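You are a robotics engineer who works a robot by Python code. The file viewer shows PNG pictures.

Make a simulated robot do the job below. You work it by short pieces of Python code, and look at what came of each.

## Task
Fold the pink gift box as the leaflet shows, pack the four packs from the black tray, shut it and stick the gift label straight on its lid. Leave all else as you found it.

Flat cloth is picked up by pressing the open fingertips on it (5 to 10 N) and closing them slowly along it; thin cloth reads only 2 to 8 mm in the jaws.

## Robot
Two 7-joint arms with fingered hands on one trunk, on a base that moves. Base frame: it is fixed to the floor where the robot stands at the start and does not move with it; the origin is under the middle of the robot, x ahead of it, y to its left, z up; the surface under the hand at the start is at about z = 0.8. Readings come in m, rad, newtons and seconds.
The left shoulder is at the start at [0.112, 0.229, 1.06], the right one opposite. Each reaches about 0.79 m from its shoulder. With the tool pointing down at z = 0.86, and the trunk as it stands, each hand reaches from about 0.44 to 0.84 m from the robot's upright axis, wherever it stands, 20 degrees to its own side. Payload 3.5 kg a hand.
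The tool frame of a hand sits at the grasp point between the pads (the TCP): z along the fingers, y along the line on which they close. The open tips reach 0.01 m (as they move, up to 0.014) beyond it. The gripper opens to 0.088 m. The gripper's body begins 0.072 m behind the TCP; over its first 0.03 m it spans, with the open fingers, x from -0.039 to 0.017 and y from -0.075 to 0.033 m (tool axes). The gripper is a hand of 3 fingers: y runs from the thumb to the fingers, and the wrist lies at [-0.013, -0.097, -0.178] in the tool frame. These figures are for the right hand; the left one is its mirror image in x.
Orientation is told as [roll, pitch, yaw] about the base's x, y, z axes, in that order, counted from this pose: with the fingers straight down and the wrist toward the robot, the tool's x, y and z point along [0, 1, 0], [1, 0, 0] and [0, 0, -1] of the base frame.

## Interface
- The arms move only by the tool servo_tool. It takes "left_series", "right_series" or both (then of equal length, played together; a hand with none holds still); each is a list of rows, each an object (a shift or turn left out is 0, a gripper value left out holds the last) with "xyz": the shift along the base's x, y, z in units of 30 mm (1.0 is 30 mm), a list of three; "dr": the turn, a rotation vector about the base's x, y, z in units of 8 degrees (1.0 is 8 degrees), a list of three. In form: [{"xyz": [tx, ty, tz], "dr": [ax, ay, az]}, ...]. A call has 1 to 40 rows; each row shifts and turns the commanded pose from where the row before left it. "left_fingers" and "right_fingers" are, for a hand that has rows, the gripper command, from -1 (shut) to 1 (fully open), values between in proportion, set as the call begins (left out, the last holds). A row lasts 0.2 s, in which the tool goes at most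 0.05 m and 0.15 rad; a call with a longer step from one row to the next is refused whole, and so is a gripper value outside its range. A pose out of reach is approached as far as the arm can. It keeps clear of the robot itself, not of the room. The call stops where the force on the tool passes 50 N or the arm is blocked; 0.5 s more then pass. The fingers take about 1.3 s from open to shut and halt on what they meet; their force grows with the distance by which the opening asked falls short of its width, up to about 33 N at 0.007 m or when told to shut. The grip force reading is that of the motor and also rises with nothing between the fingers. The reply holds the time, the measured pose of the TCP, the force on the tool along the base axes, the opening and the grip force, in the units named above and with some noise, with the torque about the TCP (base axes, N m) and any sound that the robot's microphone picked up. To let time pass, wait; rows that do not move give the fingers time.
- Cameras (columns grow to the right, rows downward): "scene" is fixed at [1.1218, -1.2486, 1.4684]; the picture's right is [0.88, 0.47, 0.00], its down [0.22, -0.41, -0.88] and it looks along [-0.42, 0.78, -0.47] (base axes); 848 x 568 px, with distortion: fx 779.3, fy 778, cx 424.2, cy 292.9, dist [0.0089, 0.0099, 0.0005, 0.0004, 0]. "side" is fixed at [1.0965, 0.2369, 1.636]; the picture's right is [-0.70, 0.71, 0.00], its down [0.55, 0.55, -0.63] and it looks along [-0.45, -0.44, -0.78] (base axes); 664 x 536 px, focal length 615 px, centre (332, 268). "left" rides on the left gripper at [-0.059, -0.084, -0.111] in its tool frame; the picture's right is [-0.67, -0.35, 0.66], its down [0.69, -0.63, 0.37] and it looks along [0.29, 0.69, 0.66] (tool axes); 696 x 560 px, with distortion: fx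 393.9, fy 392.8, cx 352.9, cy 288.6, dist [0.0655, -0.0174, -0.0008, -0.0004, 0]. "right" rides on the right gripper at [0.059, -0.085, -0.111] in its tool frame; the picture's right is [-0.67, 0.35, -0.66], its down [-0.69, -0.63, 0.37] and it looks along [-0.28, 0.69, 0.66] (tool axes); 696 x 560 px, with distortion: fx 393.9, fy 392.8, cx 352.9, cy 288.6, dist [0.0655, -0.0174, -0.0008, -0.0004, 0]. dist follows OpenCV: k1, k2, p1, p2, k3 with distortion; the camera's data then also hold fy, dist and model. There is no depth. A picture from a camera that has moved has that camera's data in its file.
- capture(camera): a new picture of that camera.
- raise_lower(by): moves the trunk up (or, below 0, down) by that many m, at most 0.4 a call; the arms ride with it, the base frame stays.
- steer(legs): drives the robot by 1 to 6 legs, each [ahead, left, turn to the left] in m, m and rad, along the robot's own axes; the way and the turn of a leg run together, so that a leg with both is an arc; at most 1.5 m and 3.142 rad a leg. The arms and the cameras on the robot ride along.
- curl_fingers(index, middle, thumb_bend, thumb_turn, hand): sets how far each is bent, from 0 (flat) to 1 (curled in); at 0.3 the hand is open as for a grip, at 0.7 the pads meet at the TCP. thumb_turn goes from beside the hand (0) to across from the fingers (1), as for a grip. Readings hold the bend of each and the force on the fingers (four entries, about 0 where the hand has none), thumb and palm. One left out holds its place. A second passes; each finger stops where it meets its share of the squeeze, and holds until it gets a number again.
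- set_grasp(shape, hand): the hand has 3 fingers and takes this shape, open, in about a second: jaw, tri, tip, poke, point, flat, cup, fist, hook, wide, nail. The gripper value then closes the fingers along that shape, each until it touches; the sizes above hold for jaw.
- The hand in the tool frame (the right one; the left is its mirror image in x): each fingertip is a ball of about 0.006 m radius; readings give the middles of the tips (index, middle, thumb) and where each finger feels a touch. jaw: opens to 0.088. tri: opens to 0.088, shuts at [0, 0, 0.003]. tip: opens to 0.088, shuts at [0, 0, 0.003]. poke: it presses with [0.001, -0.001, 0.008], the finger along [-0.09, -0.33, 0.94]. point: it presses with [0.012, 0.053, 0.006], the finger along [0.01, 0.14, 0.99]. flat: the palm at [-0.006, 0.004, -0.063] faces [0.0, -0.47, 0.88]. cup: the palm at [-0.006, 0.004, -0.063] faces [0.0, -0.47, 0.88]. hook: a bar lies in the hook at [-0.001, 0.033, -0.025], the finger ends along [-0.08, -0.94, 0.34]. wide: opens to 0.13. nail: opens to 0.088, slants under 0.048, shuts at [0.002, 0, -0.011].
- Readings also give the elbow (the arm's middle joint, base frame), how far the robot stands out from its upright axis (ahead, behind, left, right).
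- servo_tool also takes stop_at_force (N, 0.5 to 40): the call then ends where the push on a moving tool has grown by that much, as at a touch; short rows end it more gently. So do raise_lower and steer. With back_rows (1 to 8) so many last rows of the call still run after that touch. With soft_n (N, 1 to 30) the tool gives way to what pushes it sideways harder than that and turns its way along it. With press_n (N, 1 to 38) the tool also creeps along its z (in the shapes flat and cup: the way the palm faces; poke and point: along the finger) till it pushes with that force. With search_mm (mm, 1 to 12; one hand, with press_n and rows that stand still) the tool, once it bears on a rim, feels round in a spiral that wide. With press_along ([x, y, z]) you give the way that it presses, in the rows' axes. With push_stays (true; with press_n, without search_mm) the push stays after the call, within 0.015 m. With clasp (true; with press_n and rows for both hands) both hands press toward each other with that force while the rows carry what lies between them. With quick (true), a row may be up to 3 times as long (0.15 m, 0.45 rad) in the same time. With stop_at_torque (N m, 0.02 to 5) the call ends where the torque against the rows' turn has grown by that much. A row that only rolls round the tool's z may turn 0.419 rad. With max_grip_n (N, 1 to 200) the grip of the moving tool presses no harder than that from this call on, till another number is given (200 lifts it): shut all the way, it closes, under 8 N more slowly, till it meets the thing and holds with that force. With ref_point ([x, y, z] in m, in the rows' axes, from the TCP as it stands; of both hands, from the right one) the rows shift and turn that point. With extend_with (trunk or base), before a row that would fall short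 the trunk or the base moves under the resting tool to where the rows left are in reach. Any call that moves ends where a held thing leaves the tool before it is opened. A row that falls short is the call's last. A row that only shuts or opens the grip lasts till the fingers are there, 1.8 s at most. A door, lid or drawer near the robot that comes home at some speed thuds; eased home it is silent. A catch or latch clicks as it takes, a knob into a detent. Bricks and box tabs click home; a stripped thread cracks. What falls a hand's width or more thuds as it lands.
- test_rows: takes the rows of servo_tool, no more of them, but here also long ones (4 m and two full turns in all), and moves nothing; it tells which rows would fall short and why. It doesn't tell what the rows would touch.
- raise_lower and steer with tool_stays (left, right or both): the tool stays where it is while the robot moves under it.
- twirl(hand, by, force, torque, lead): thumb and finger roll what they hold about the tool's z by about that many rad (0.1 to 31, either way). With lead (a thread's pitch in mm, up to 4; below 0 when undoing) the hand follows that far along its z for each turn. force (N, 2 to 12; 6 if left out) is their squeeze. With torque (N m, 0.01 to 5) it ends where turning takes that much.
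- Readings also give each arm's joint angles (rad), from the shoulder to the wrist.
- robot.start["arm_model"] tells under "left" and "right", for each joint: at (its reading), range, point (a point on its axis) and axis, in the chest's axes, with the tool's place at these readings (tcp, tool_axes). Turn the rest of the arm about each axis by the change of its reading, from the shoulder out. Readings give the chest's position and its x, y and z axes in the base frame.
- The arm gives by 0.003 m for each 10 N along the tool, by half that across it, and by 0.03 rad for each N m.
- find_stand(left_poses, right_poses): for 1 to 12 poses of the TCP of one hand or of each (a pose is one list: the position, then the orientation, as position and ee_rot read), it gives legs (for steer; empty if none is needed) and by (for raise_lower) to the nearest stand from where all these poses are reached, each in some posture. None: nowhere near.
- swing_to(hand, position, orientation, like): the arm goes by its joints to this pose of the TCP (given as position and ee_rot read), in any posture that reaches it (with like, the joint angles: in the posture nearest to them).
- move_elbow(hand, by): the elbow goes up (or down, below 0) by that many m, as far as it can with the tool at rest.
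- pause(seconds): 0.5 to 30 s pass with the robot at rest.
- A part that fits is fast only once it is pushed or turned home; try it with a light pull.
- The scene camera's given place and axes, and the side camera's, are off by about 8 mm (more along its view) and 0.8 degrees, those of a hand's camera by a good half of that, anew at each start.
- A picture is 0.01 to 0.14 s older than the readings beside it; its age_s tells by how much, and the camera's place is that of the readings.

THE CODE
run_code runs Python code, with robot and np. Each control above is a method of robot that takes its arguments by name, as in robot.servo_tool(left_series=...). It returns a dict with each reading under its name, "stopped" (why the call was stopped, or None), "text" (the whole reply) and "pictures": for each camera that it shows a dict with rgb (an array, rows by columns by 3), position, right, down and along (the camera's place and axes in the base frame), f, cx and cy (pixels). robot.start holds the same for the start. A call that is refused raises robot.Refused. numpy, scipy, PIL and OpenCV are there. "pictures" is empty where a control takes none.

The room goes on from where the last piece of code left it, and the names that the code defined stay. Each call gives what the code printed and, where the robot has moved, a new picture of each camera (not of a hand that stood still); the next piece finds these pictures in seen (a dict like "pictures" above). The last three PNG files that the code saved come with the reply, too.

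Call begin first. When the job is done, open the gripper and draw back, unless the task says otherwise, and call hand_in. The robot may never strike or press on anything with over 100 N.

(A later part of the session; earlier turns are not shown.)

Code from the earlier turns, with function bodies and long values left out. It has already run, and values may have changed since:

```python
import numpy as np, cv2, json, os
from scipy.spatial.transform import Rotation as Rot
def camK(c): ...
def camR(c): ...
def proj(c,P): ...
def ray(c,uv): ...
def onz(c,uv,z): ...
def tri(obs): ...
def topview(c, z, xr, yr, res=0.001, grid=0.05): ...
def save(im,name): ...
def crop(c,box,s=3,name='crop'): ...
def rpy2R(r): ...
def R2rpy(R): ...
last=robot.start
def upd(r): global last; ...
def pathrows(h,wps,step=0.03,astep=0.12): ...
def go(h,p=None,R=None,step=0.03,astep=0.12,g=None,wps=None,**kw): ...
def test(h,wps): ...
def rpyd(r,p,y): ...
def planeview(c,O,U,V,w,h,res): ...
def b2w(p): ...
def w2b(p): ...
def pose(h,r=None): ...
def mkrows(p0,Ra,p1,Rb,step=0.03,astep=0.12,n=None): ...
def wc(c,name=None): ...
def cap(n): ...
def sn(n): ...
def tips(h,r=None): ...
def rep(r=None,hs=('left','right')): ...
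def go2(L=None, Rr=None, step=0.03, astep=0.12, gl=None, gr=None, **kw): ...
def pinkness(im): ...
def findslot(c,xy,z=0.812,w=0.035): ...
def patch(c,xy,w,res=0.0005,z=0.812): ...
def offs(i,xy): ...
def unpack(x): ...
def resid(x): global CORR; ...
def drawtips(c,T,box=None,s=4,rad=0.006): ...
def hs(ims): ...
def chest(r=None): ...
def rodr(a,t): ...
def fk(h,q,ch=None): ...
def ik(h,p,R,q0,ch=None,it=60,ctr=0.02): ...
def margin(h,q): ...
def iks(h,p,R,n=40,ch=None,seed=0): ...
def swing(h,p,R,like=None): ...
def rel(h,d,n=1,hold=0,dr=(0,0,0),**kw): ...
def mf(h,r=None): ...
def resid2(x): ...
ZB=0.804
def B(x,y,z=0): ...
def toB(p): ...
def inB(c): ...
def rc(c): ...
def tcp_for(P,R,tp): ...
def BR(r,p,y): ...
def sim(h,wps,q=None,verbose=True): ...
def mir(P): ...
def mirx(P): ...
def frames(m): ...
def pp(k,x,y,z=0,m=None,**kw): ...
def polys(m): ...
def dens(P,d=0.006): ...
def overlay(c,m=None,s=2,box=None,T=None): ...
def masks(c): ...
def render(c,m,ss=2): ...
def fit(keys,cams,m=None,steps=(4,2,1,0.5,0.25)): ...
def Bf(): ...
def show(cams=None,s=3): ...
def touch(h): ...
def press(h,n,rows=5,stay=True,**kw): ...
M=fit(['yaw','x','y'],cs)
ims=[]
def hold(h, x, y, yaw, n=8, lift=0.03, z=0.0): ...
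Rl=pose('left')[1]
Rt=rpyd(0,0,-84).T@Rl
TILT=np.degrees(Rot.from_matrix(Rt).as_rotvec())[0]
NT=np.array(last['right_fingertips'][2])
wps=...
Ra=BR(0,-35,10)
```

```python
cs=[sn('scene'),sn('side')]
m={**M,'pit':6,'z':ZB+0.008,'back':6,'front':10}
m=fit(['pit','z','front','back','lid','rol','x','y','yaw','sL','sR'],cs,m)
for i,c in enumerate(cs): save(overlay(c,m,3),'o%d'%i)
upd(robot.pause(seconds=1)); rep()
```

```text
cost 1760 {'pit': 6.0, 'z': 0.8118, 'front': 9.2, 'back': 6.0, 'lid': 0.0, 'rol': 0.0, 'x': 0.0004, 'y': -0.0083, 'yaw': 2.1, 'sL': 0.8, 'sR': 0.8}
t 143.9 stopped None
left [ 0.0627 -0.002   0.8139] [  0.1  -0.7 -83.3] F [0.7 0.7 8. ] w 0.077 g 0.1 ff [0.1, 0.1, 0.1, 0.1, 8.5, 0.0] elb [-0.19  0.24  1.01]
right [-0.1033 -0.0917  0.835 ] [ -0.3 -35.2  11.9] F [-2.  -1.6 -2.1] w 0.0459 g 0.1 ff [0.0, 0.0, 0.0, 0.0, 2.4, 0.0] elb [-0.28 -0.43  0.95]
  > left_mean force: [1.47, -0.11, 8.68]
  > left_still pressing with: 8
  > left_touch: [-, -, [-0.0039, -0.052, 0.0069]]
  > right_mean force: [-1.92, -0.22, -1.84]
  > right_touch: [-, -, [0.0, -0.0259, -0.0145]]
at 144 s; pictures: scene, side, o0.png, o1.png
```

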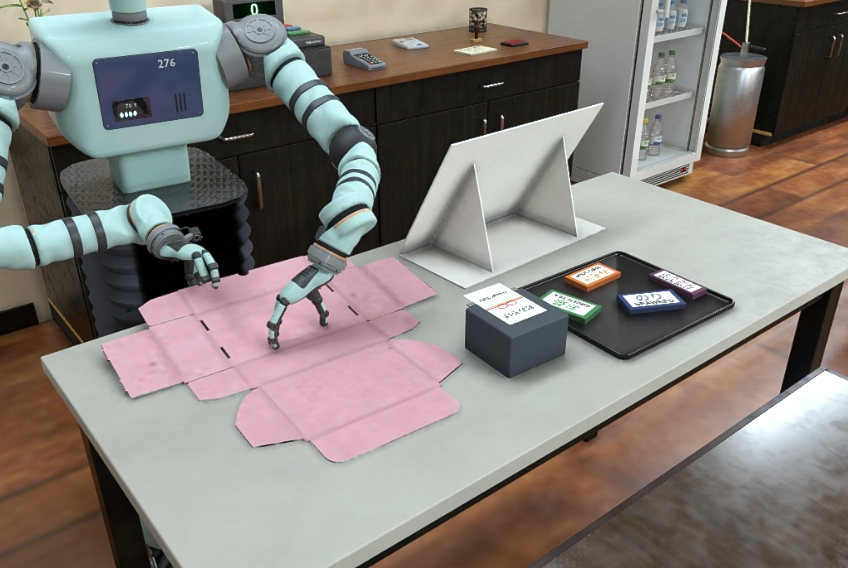

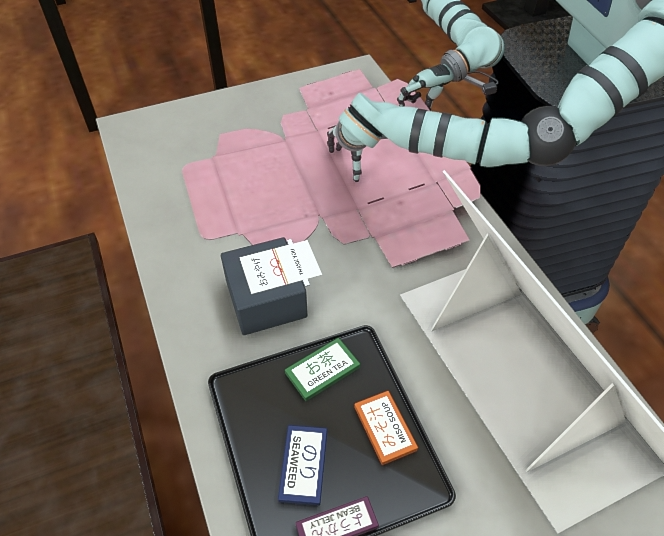

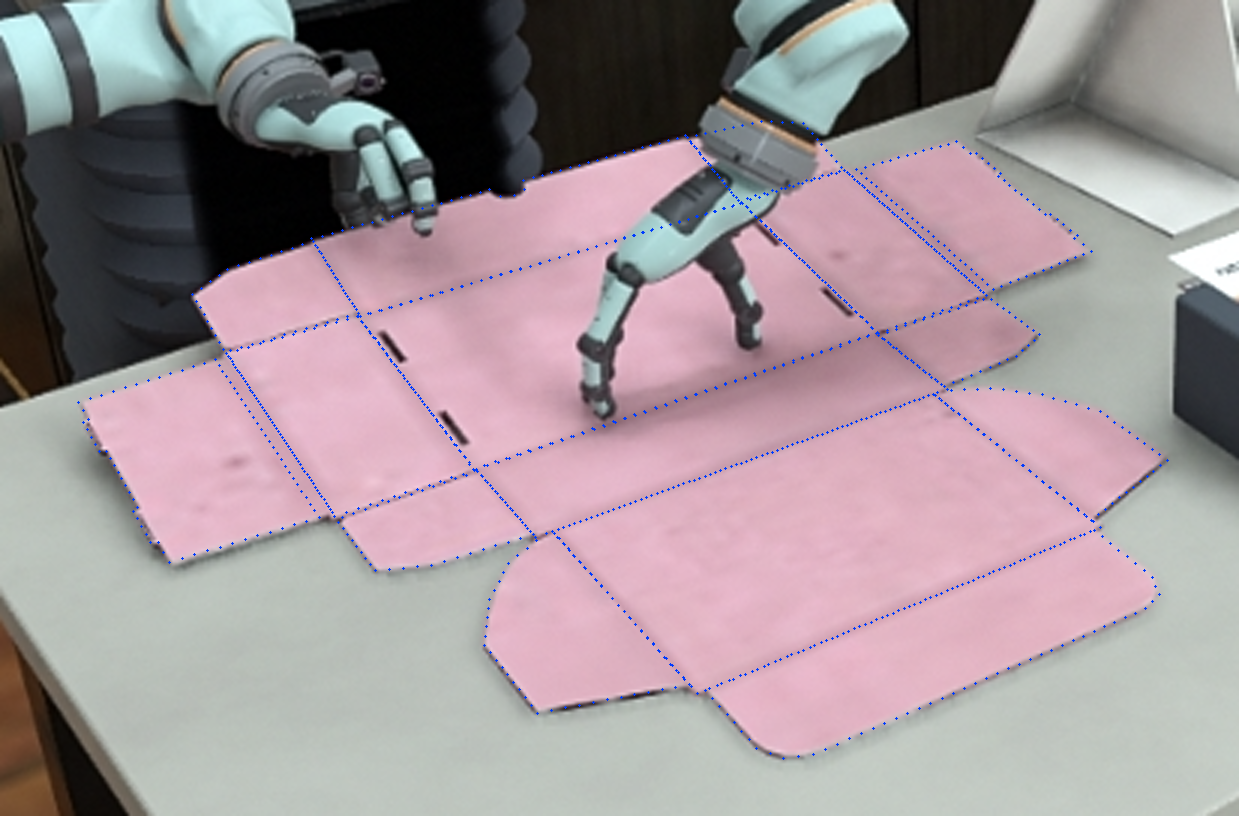

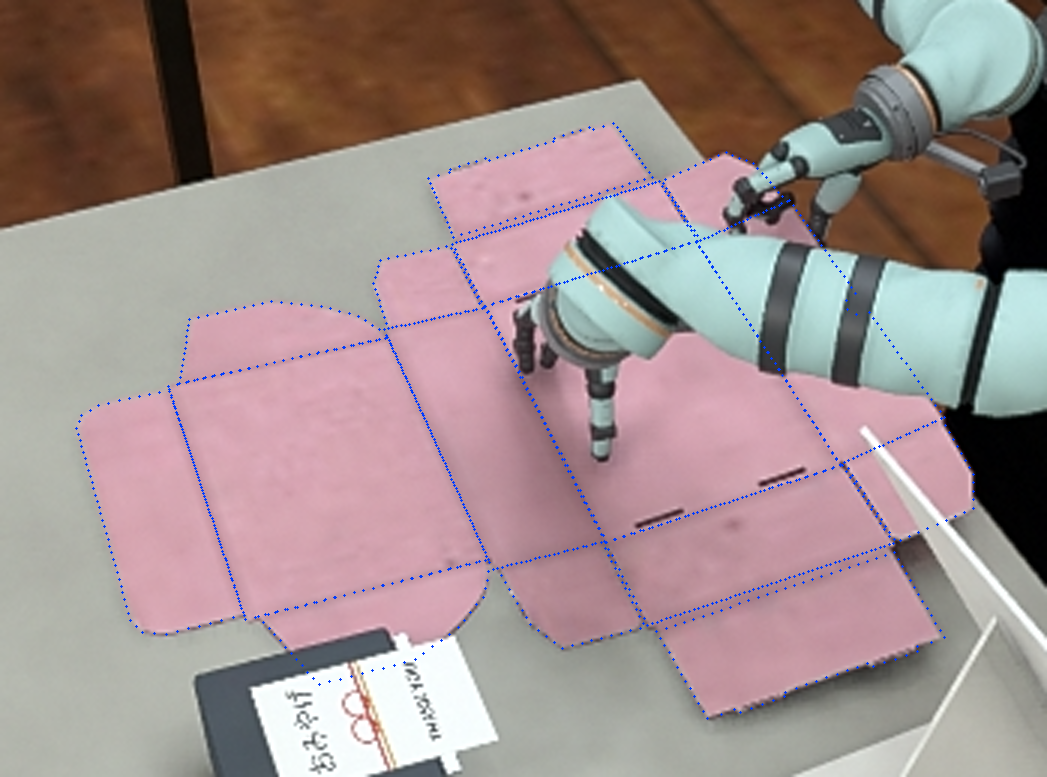

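```python
rel('right',(0.005,0,0),2)
rel('left',(-0.06,-0.012,0),20,3,press_n=12,push_stays=True); rep()
upd(robot.pause(seconds=0.6)); print(mf('right'),toB(tips('right')[2]))
cs=[cap('scene'),cap('side')]
m=fit(['pit','z','front','back','x','y','yaw'],cs,{**M,'front':25})
for i,c in enumerate(cs[:1]): save(overlay(c,m,3),'o%d'%i)
```

```text
t 152.1 stopped None
left [ 0.0028 -0.0129  0.8148] [  0.5  -1.1 -83.2] F [ 5.2  3.2 11.2] w 0.0753 g 0.1 ff [0.0, 4.7, 0.0, 0.0, 6.6, 0.1] elb [-0.22  0.28  0.99]
right [-0.0973 -0.0898  0.8341] [ -0.3 -35.4  11.9] F [-2.1 -0.7 -3.3] w 0.046 g 0.0 ff [0.0, 0.0, 0.0, 0.1, 5.4, 0.1] elb [-0.27 -0.43  0.95]
  > left_mean force: [5.59, -1.36, 11.79]
  > left_still pressing with: 12
  > left_touch: [-, [0.0056, 0.0532, 0.0095], [-0.0027, -0.0519, 0.007]]
  > right_mean force: [-2.46, 0.54, -4.64]
  > right_touch: [-, -, [-0.0003, -0.026, -0.0136]]
  > left joints allow a turn about the tool's z of: [1.396, -2.269]
[-2.359  -0.7688 -4.15  ] [-0.1302 -0.0833  0.022 ]
cost 1720 {'pit': 0.7, 'z': 0.8067, 'front': 26.9, 'back': 0.0, 'x': 0.0006, 'y': -0.0093, 'yaw': 2.8}
at 153 s; pictures: scene, right, left, side, o0.png
```

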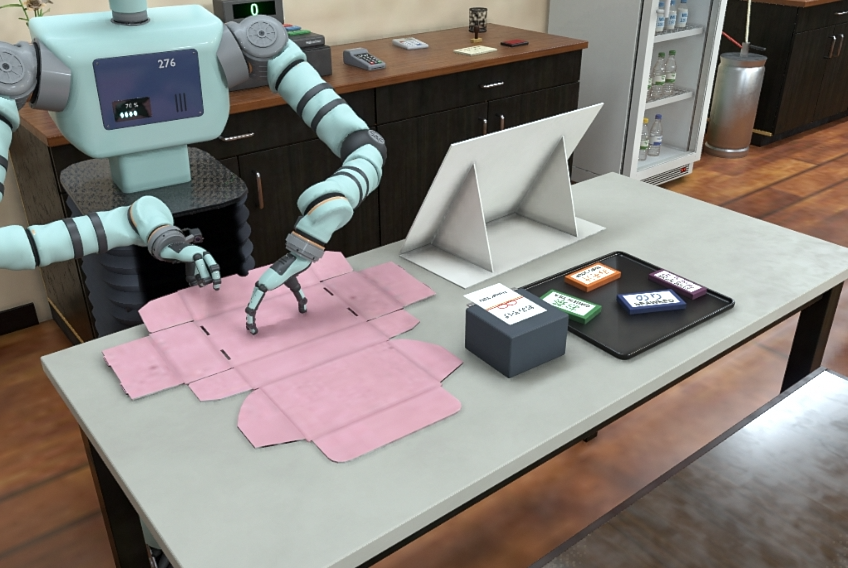

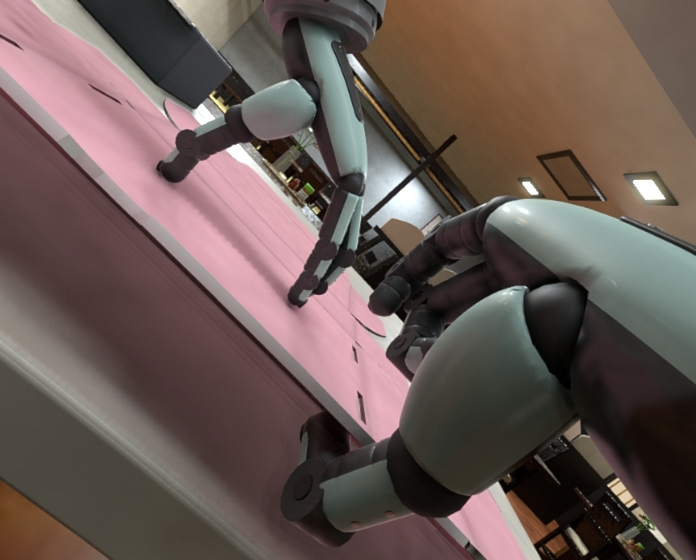

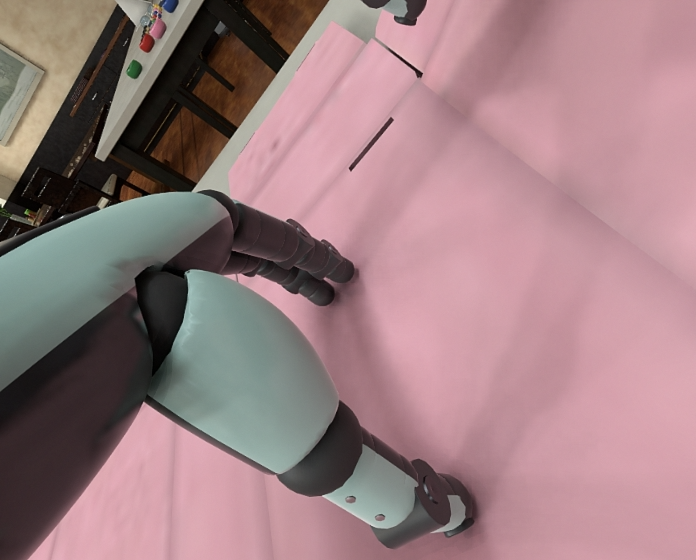

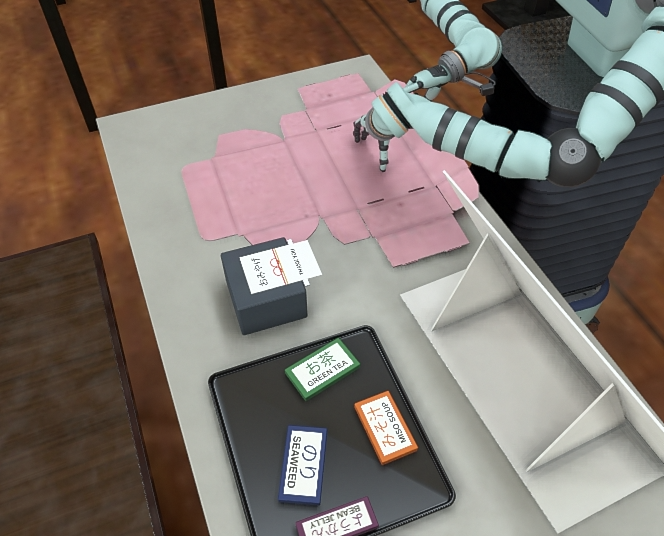

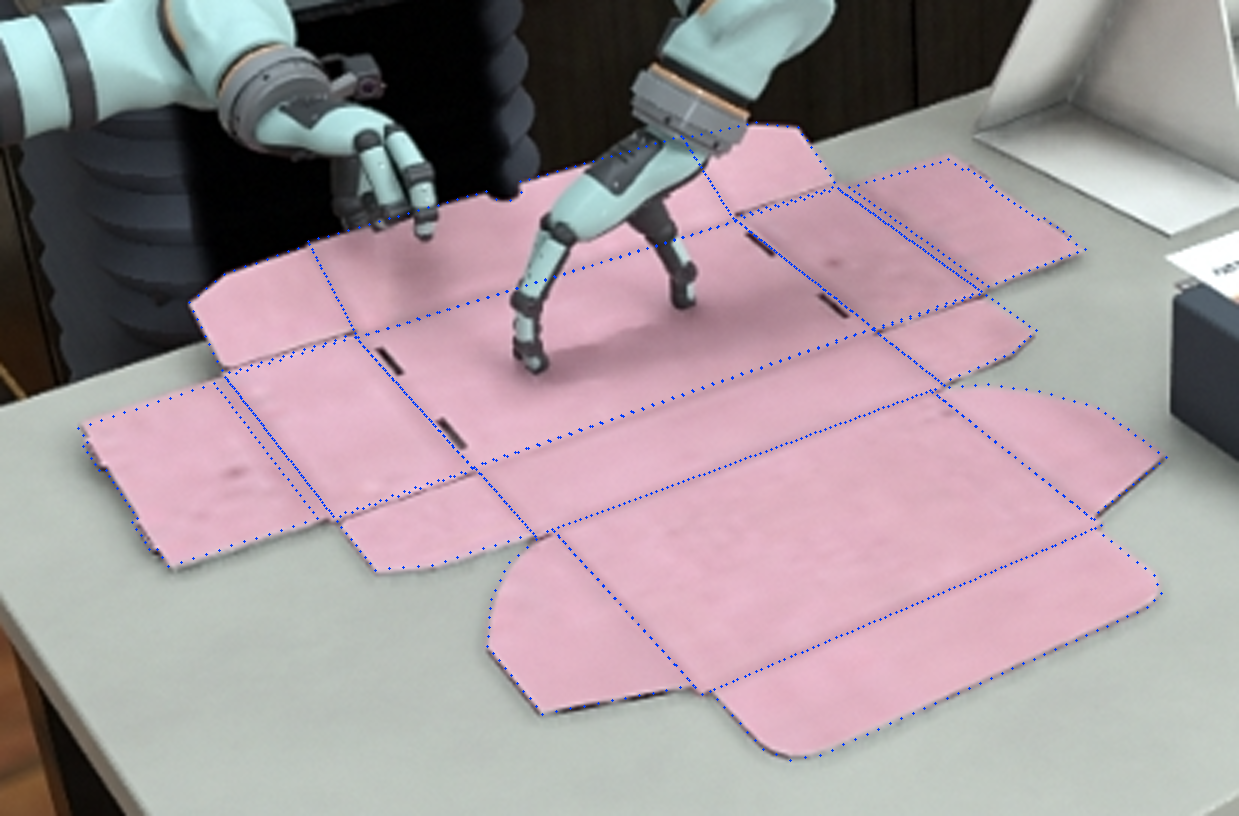

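```python
M.update(x=m['x'],y=m['y'],yaw=m['yaw'])
rel('left',(0.0,0,0),1,4,press_n=18,push_stays=True)
def fw(th,y=-0.092,r=0.058,off=0.008): 
    t=np.radians(th); return B(-0.08-r*np.cos(t)-off*np.sin(t),y,-0.001+r*np.sin(t)-off*np.cos(t))
for th in (40,52,64,76):
    Ra=BR(0,-35+(th-30)*0.2,5)
    go('right',tcp_for(fw(th),Ra,NT),Ra,step=0.004); upd(robot.pause(seconds=0.5))
    print(th,toB(tips('right')[2]),mf('right').round(1),last['right_finger forces'],toB(pose('left')[0]),last['left_finger forces'])
cs=[cap('scene'),cap('side')]
m=fit(['front','x','y','yaw','pit','z'],cs,{**M,'front':75})
for i,c in enumerate(cs[:1]): save(overlay(c,m,3),'o%d'%i)
```

```text
40 [-0.1299 -0.0914  0.0314] [-1.8  1.6 -4. ] [0.0, 0.0, 0.0, 0.1, 4.1, 0.0] [ 0.0016 -0.0059  0.0077] [0.0, 7.7, 0.0, 0.0, 10.2, 0.0]
52 [-0.1231 -0.0927  0.0401] [-3.9  1.4 -3.1] [0.0, 0.0, 0.1, 0.1, 4.5, 0.1] [ 0.0016 -0.0058  0.0078] [0.1, 8.6, 0.0, 0.1, 9.0, 0.0]
64 [-0.1135 -0.0915  0.0471] [-2.9 -0.3 -3. ] [0.0, 0.1, 0.0, 0.0, 4.3, 0.0] [ 0.0016 -0.0059  0.0079] [0.0, 9.3, 0.0, 0.1, 8.6, 0.0]
76 [-0.1022 -0.0928  0.0531] [-3.3 -0.2 -2. ] [0.0, 0.1, 0.0, 0.1, 4.0, 0.1] [ 0.001  -0.0059  0.0079] [0.0, 9.0, 0.0, 0.0, 8.9, 0.0]
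cost 1542 {'front': 72.0, 'x': 0.0009, 'y': -0.0111, 'yaw': 3.4, 'pit': 0.0, 'z': 0.8033}
at 165 s; pictures: scene, right, left, side, o0.png
```

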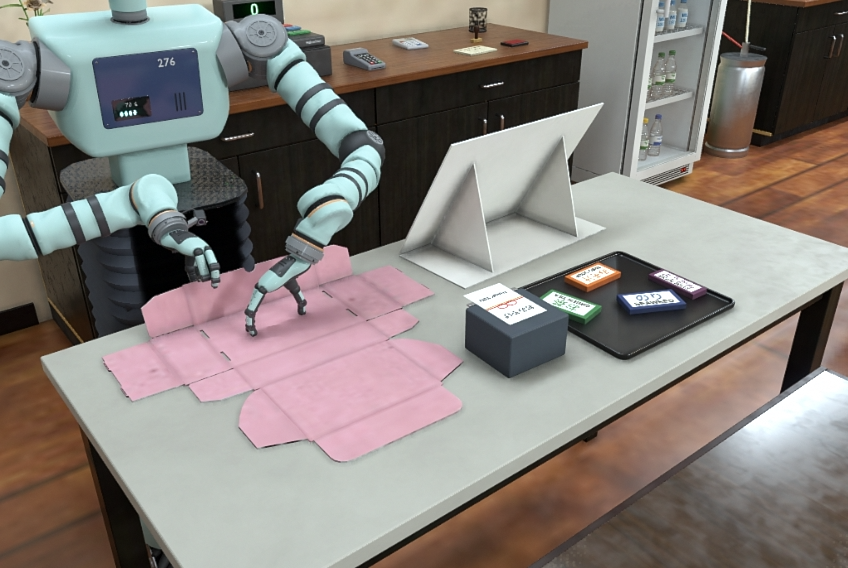

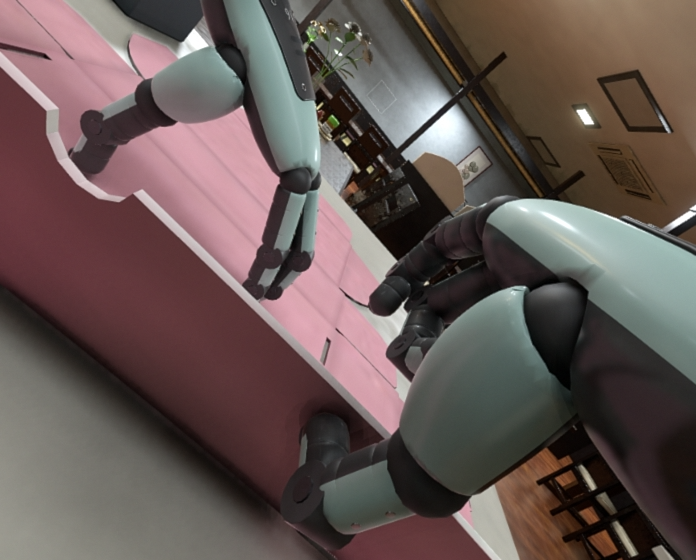

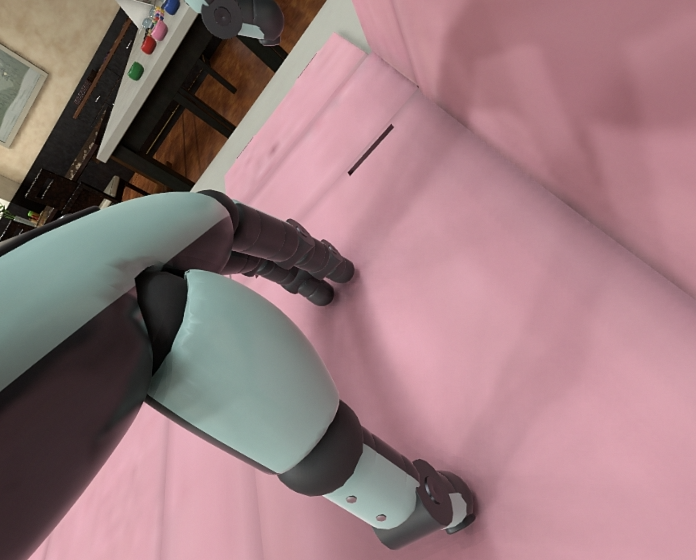

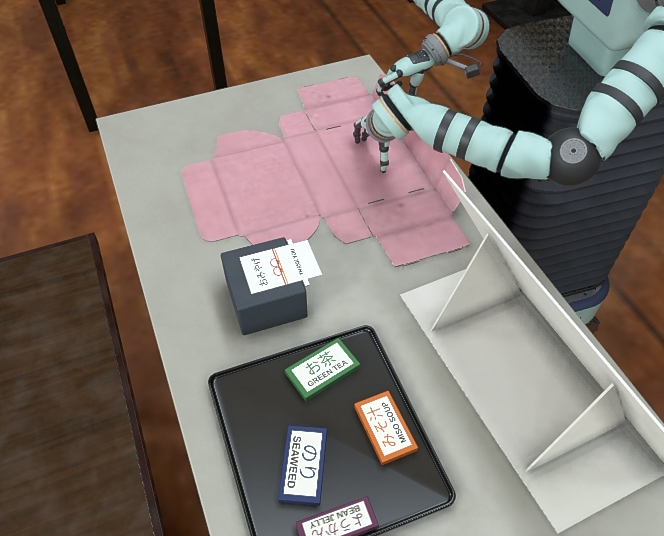

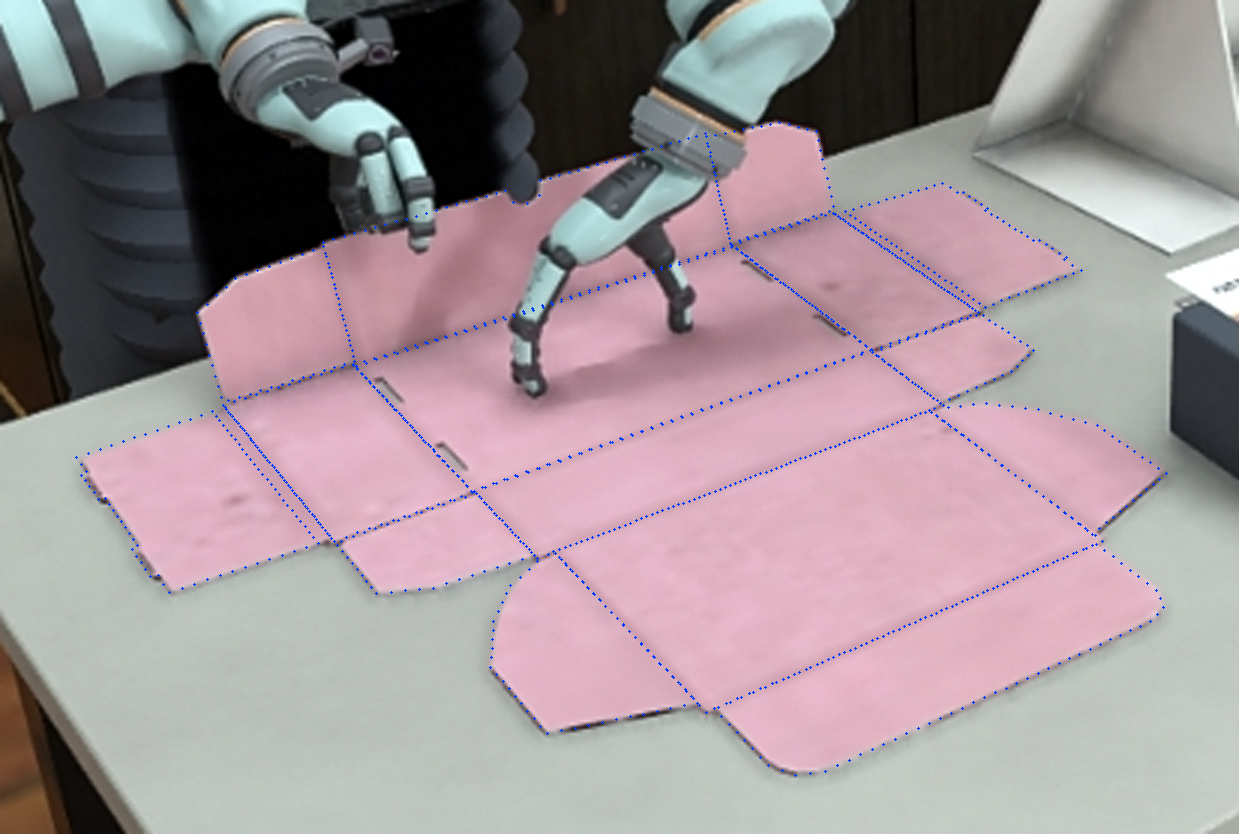

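```python
M.update(x=m['x'],y=m['y'],yaw=m['yaw'])
for th in (66,58,50,42,30):
    go('right',tcp_for(fw(th),Ra,NT),Ra,step=0.004); print(th,toB(tips('right')[2]),last['right_finger forces'][4])
cs=[cap('scene'),cap('side'),cap('right')]
M=fit(['front'],cs,{**M,'front':50})
upd(robot.pause(seconds=5))
cs=[cap('scene'),cap('side'),cap('right')]
M=fit(['front'],cs)
save(overlay(cs[2],M,1.5),'o0')
```

```text
66 [-0.1109 -0.09    0.0492] 1.8
58 [-0.1169 -0.0909  0.0444] 1.8
50 [-0.1249 -0.092   0.036 ] 0.0
42 [-0.1288 -0.0929  0.0311] 0.1
30 [-0.1361 -0.0921  0.0212] 0.0
cost 2444 {'front': 46.6}
cost 2340 {'front': 46.6}
at 180 s; pictures: scene, right, side, o0.png
```

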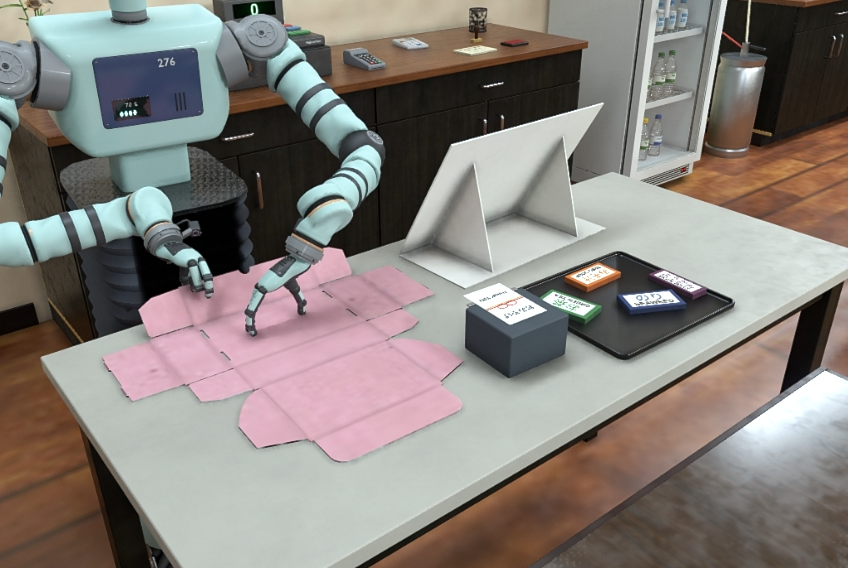

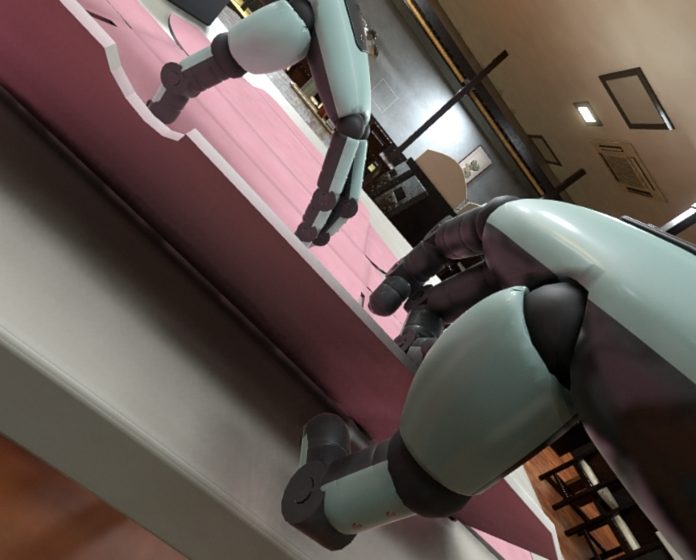

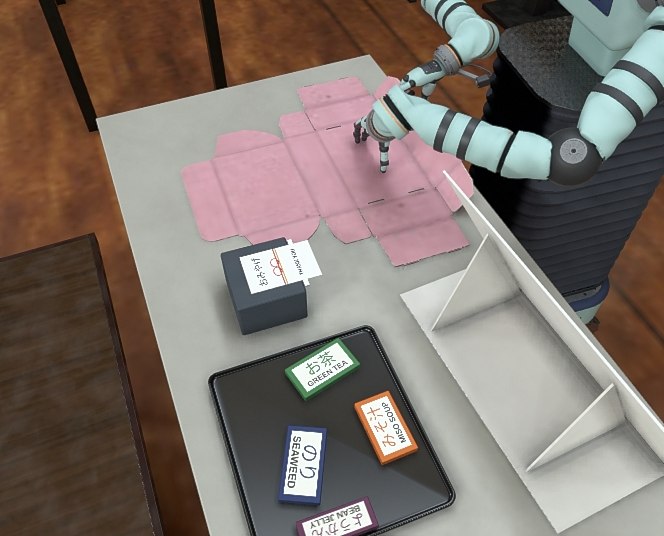

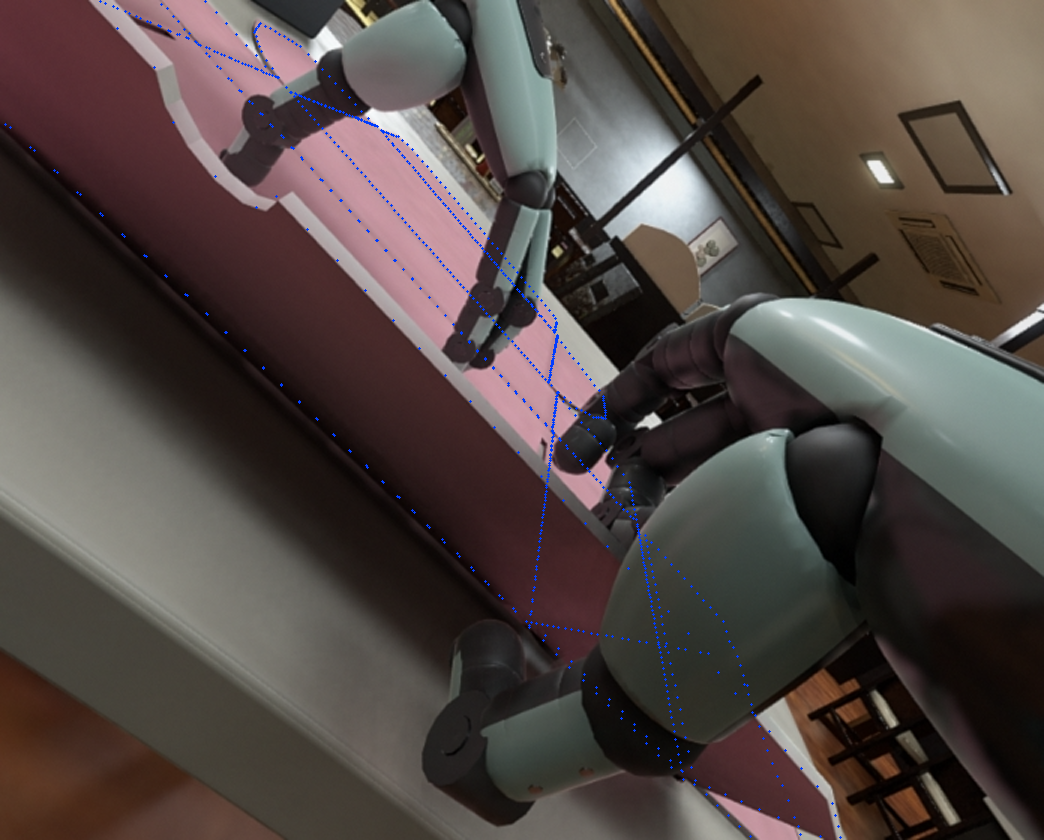

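```python
go('right',tcp_for(fw(42),Ra,NT),Ra,step=0.004)
hold('left',0.04,0.02,-85,n=18,lift=0.012); rep(hs=['left'])
def fwR(th): return BR(0,-26+(th-72)*0.5,3)
wps=[(tcp_for(fw(th,off=0.007),fwR(th),NT),fwR(th)) for th in range(50,101,10)]
go('right',wps=wps,step=0.004); print(toB(tips('right')),last['right_finger forces']); rep()
```

```text
t 187.5 stopped None
left [0.0407 0.0121 0.8101] [  0.2  -1.8 -81.3] F [-2.3  4.6 18. ] w 0.0771 g 0.1 ff [0.0, 10.7, 0.0, 0.1, 7.2, 0.1] elb [-0.21  0.27  1.  ]
  > left_mean force: [-0.23, 2.37, 15.08]
  > left_still pressing with: 18
  > left_touch: [-, [0.0082, 0.0524, 0.0089], [-0.0032, -0.0558, 0.0057]]
  > right_mean force: [-0.11, 0.01, -0.04]
  > left joints allow a turn about the tool's z of: [0.873, -2.793]
[[-0.0187 -0.0902  0.0687]
 [-0.0557 -0.0994  0.0909]
 [-0.0772 -0.0932  0.0565]] [0.0, 0.1, 0.1, 0.0, 4.0, 0.0]
t 191.9 stopped None
left [0.0405 0.0109 0.8111] [  0.5  -1.7 -81. ] F [ 1.4  3.1 17.6] w 0.0773 g 0.0 ff [0.0, 9.8, 0.0, 0.0, 8.8, 0.1] elb [-0.21  0.27  1.  ]
right [-0.0387 -0.1049  0.8562] [  0.3 -11.9   6.3] F [-3.7 -1.6 -0.4] w 0.0455 g 0.1 ff [0.0, 0.1, 0.1, 0.0, 4.0, 0.0] elb [-0.23 -0.41  0.98]
  > left_still pressing with: 18
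  > left_touch: [-, [0.0068, 0.0534, 0.0089], [-0.0033, -0.055, 0.0059]]
  > right_touch: [-, -, [-0.0018, -0.0252, -0.0066]]
  > right joints allow a turn about the tool's z of: [1.047, -1.222]
at 192 s; pictures: scene, right, left, side
```

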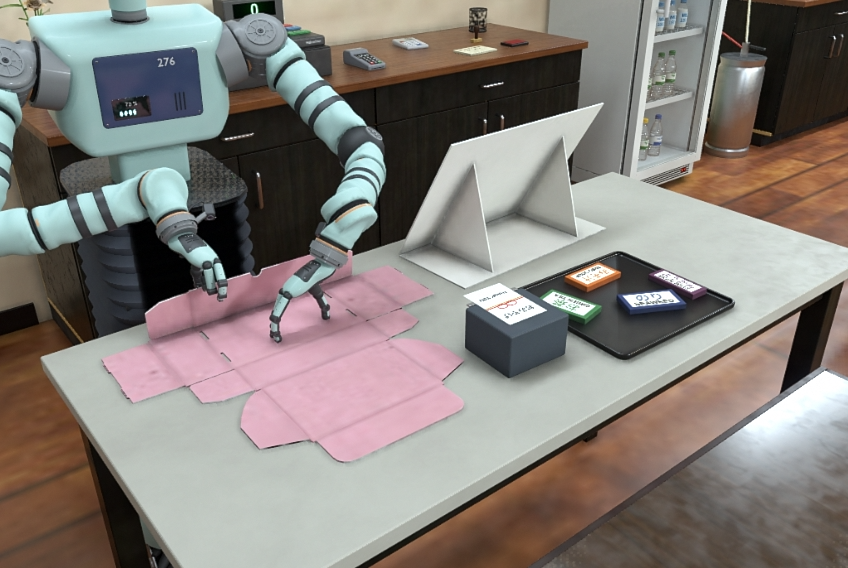

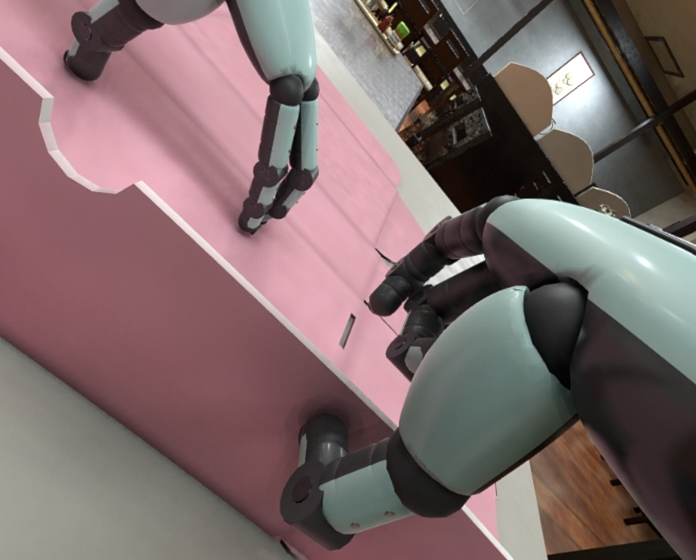

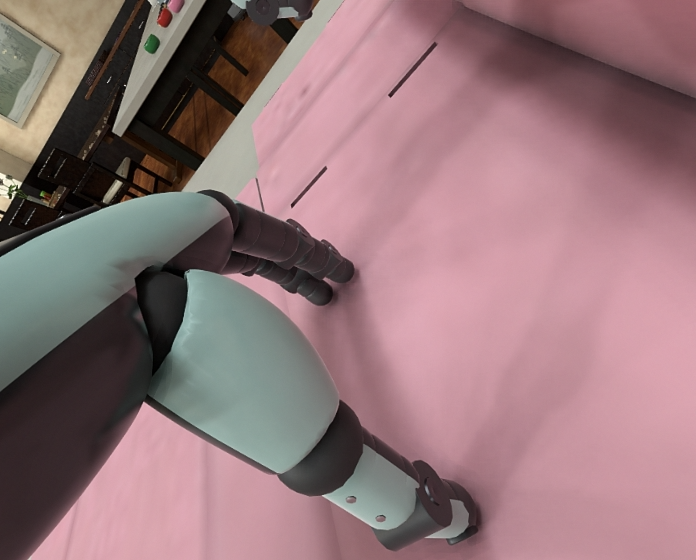

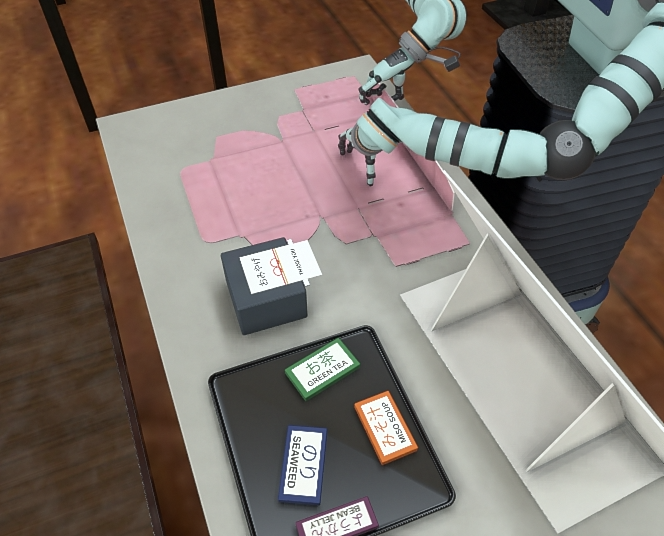

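```python
cs=[sn('scene'),sn('side')]; M=fit(['front','x','y','yaw'],cs,{**M,'front':98})
wps=[(tcp_for(fw(th,off=0.007),fwR(th),NT),fwR(th)) for th in (108,114,119)]
go('right',wps=wps,step=0.004); print(toB(tips('right')[2]),last['right_finger forces'])
cs=[cap('scene'),cap('side')]; m=fit(['front','x','y','yaw'],cs,{**M,'front':118})
wps=[(tcp_for(fw(th,off=0.007),fwR(th),NT),fwR(th)) for th in (105,90,80)]
go('right',wps=wps,step=0.006)
cs=[cap('scene'),cap('side')]; M=fit(['front','x','y','yaw'],cs,{**m,'front':92}); show(cs[:1])
```

```text
cost 1544 {'front': 96.1, 'x': 0.0031, 'y': -0.0123, 'yaw': 4.1}
[-0.0598 -0.0908  0.0534] [0.0, 0.0, 0.1, 0.1, 4.5, 0.0]
cost 1336 {'front': 118.0, 'x': 0.0031, 'y': -0.0118, 'yaw': 4.0}
cost 1706 {'front': 84.1, 'x': 0.0031, 'y': -0.0121, 'yaw': 4.0}
at 200 s; pictures: scene, right, side, o0.png
```

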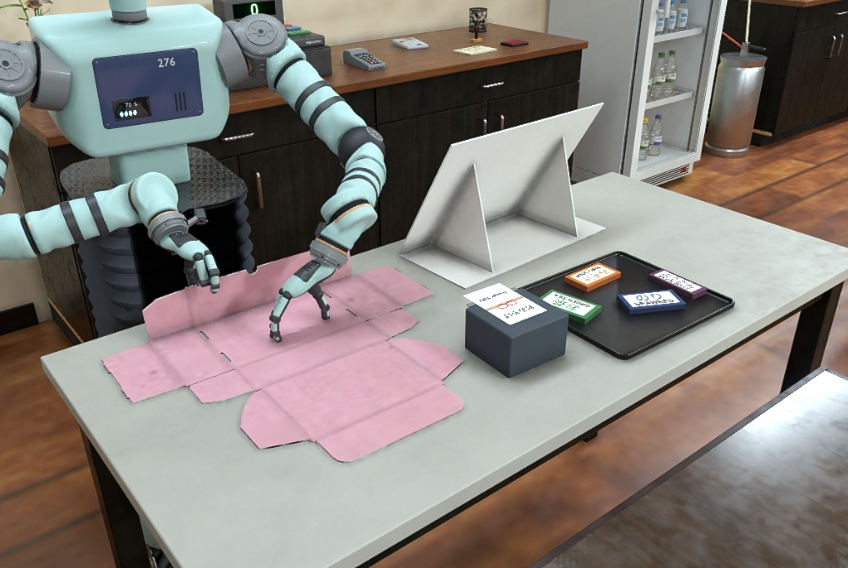

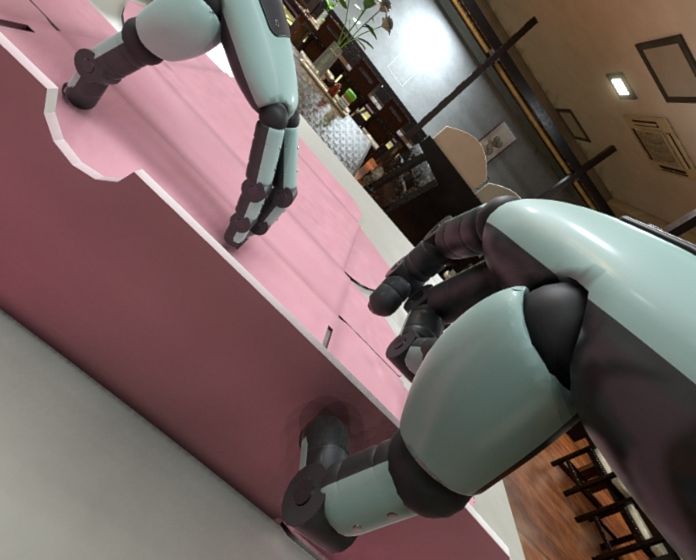

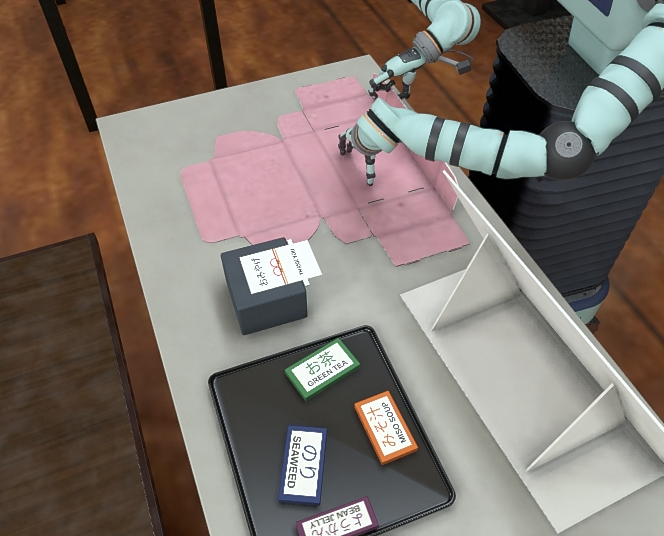

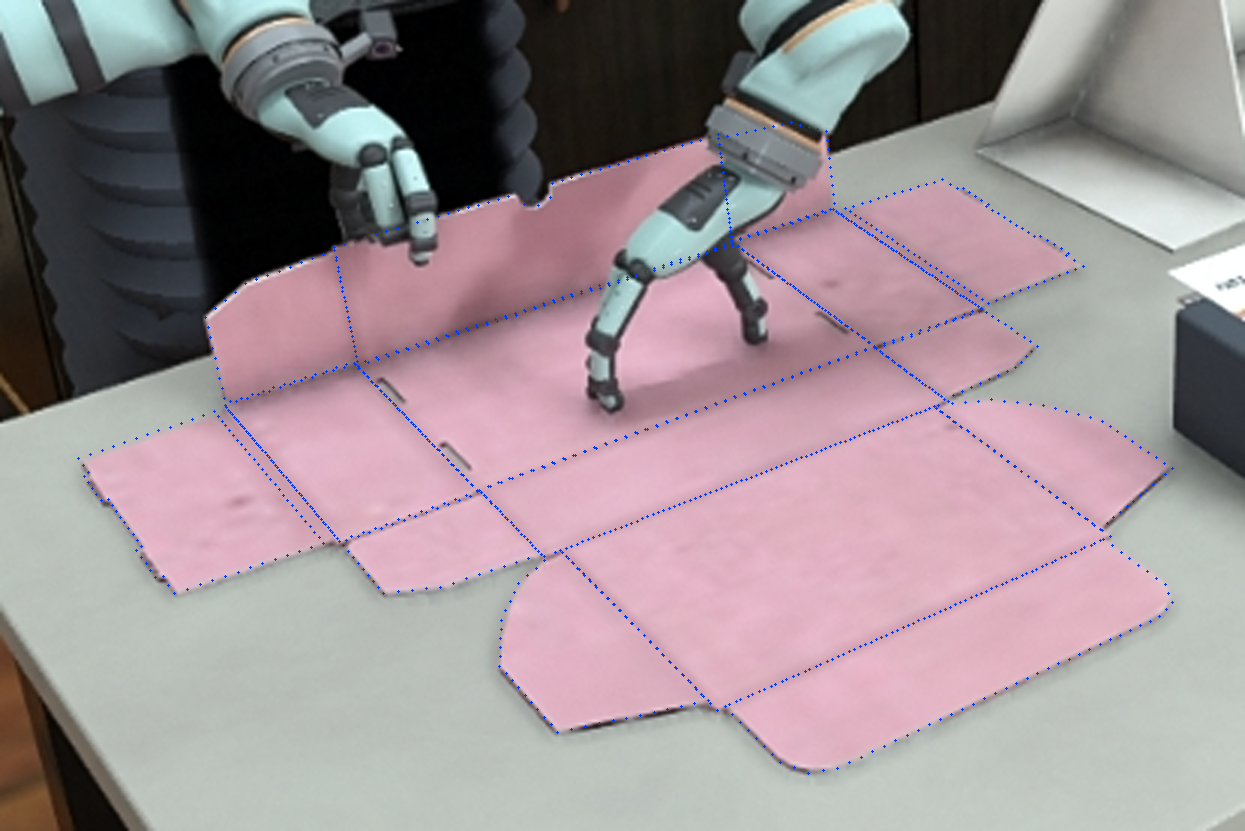

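```python
wps=[(tcp_for(fw(th,off=0.007),fwR(th),NT),fwR(th)) for th in (90,100,110,118,125)]
go('right',wps=wps,step=0.005); print(toB(tips('right')[2]),last['right_finger forces'])
cs=[cap('scene'),cap('side')]; m=fit(['front','x','y','yaw'],cs,{**M,'front':124})
wps=[(tcp_for(fw(th,off=0.007),fwR(th),NT),fwR(th)) for th in (110,95,80)]
go('right',wps=wps,step=0.006)
rel('right',(0,0,0.06),4)
cs=[cap('scene'),cap('side')]; M=fit(['front','x','y','yaw'],cs,{**m,'front':90}); show(cs[:1])
```

```text
[-0.0558 -0.0922  0.0504] [0.1, 0.1, 0.0, 0.0, 4.2, 0.1]
cost 1334 {'front': 124.4, 'x': 0.0031, 'y': -0.0121, 'yaw': 4.0}
cost 1590 {'front': 92.2, 'x': 0.0031, 'y': -0.0121, 'yaw': 4.0}
at 211 s; pictures: scene, right, side, o0.png
```

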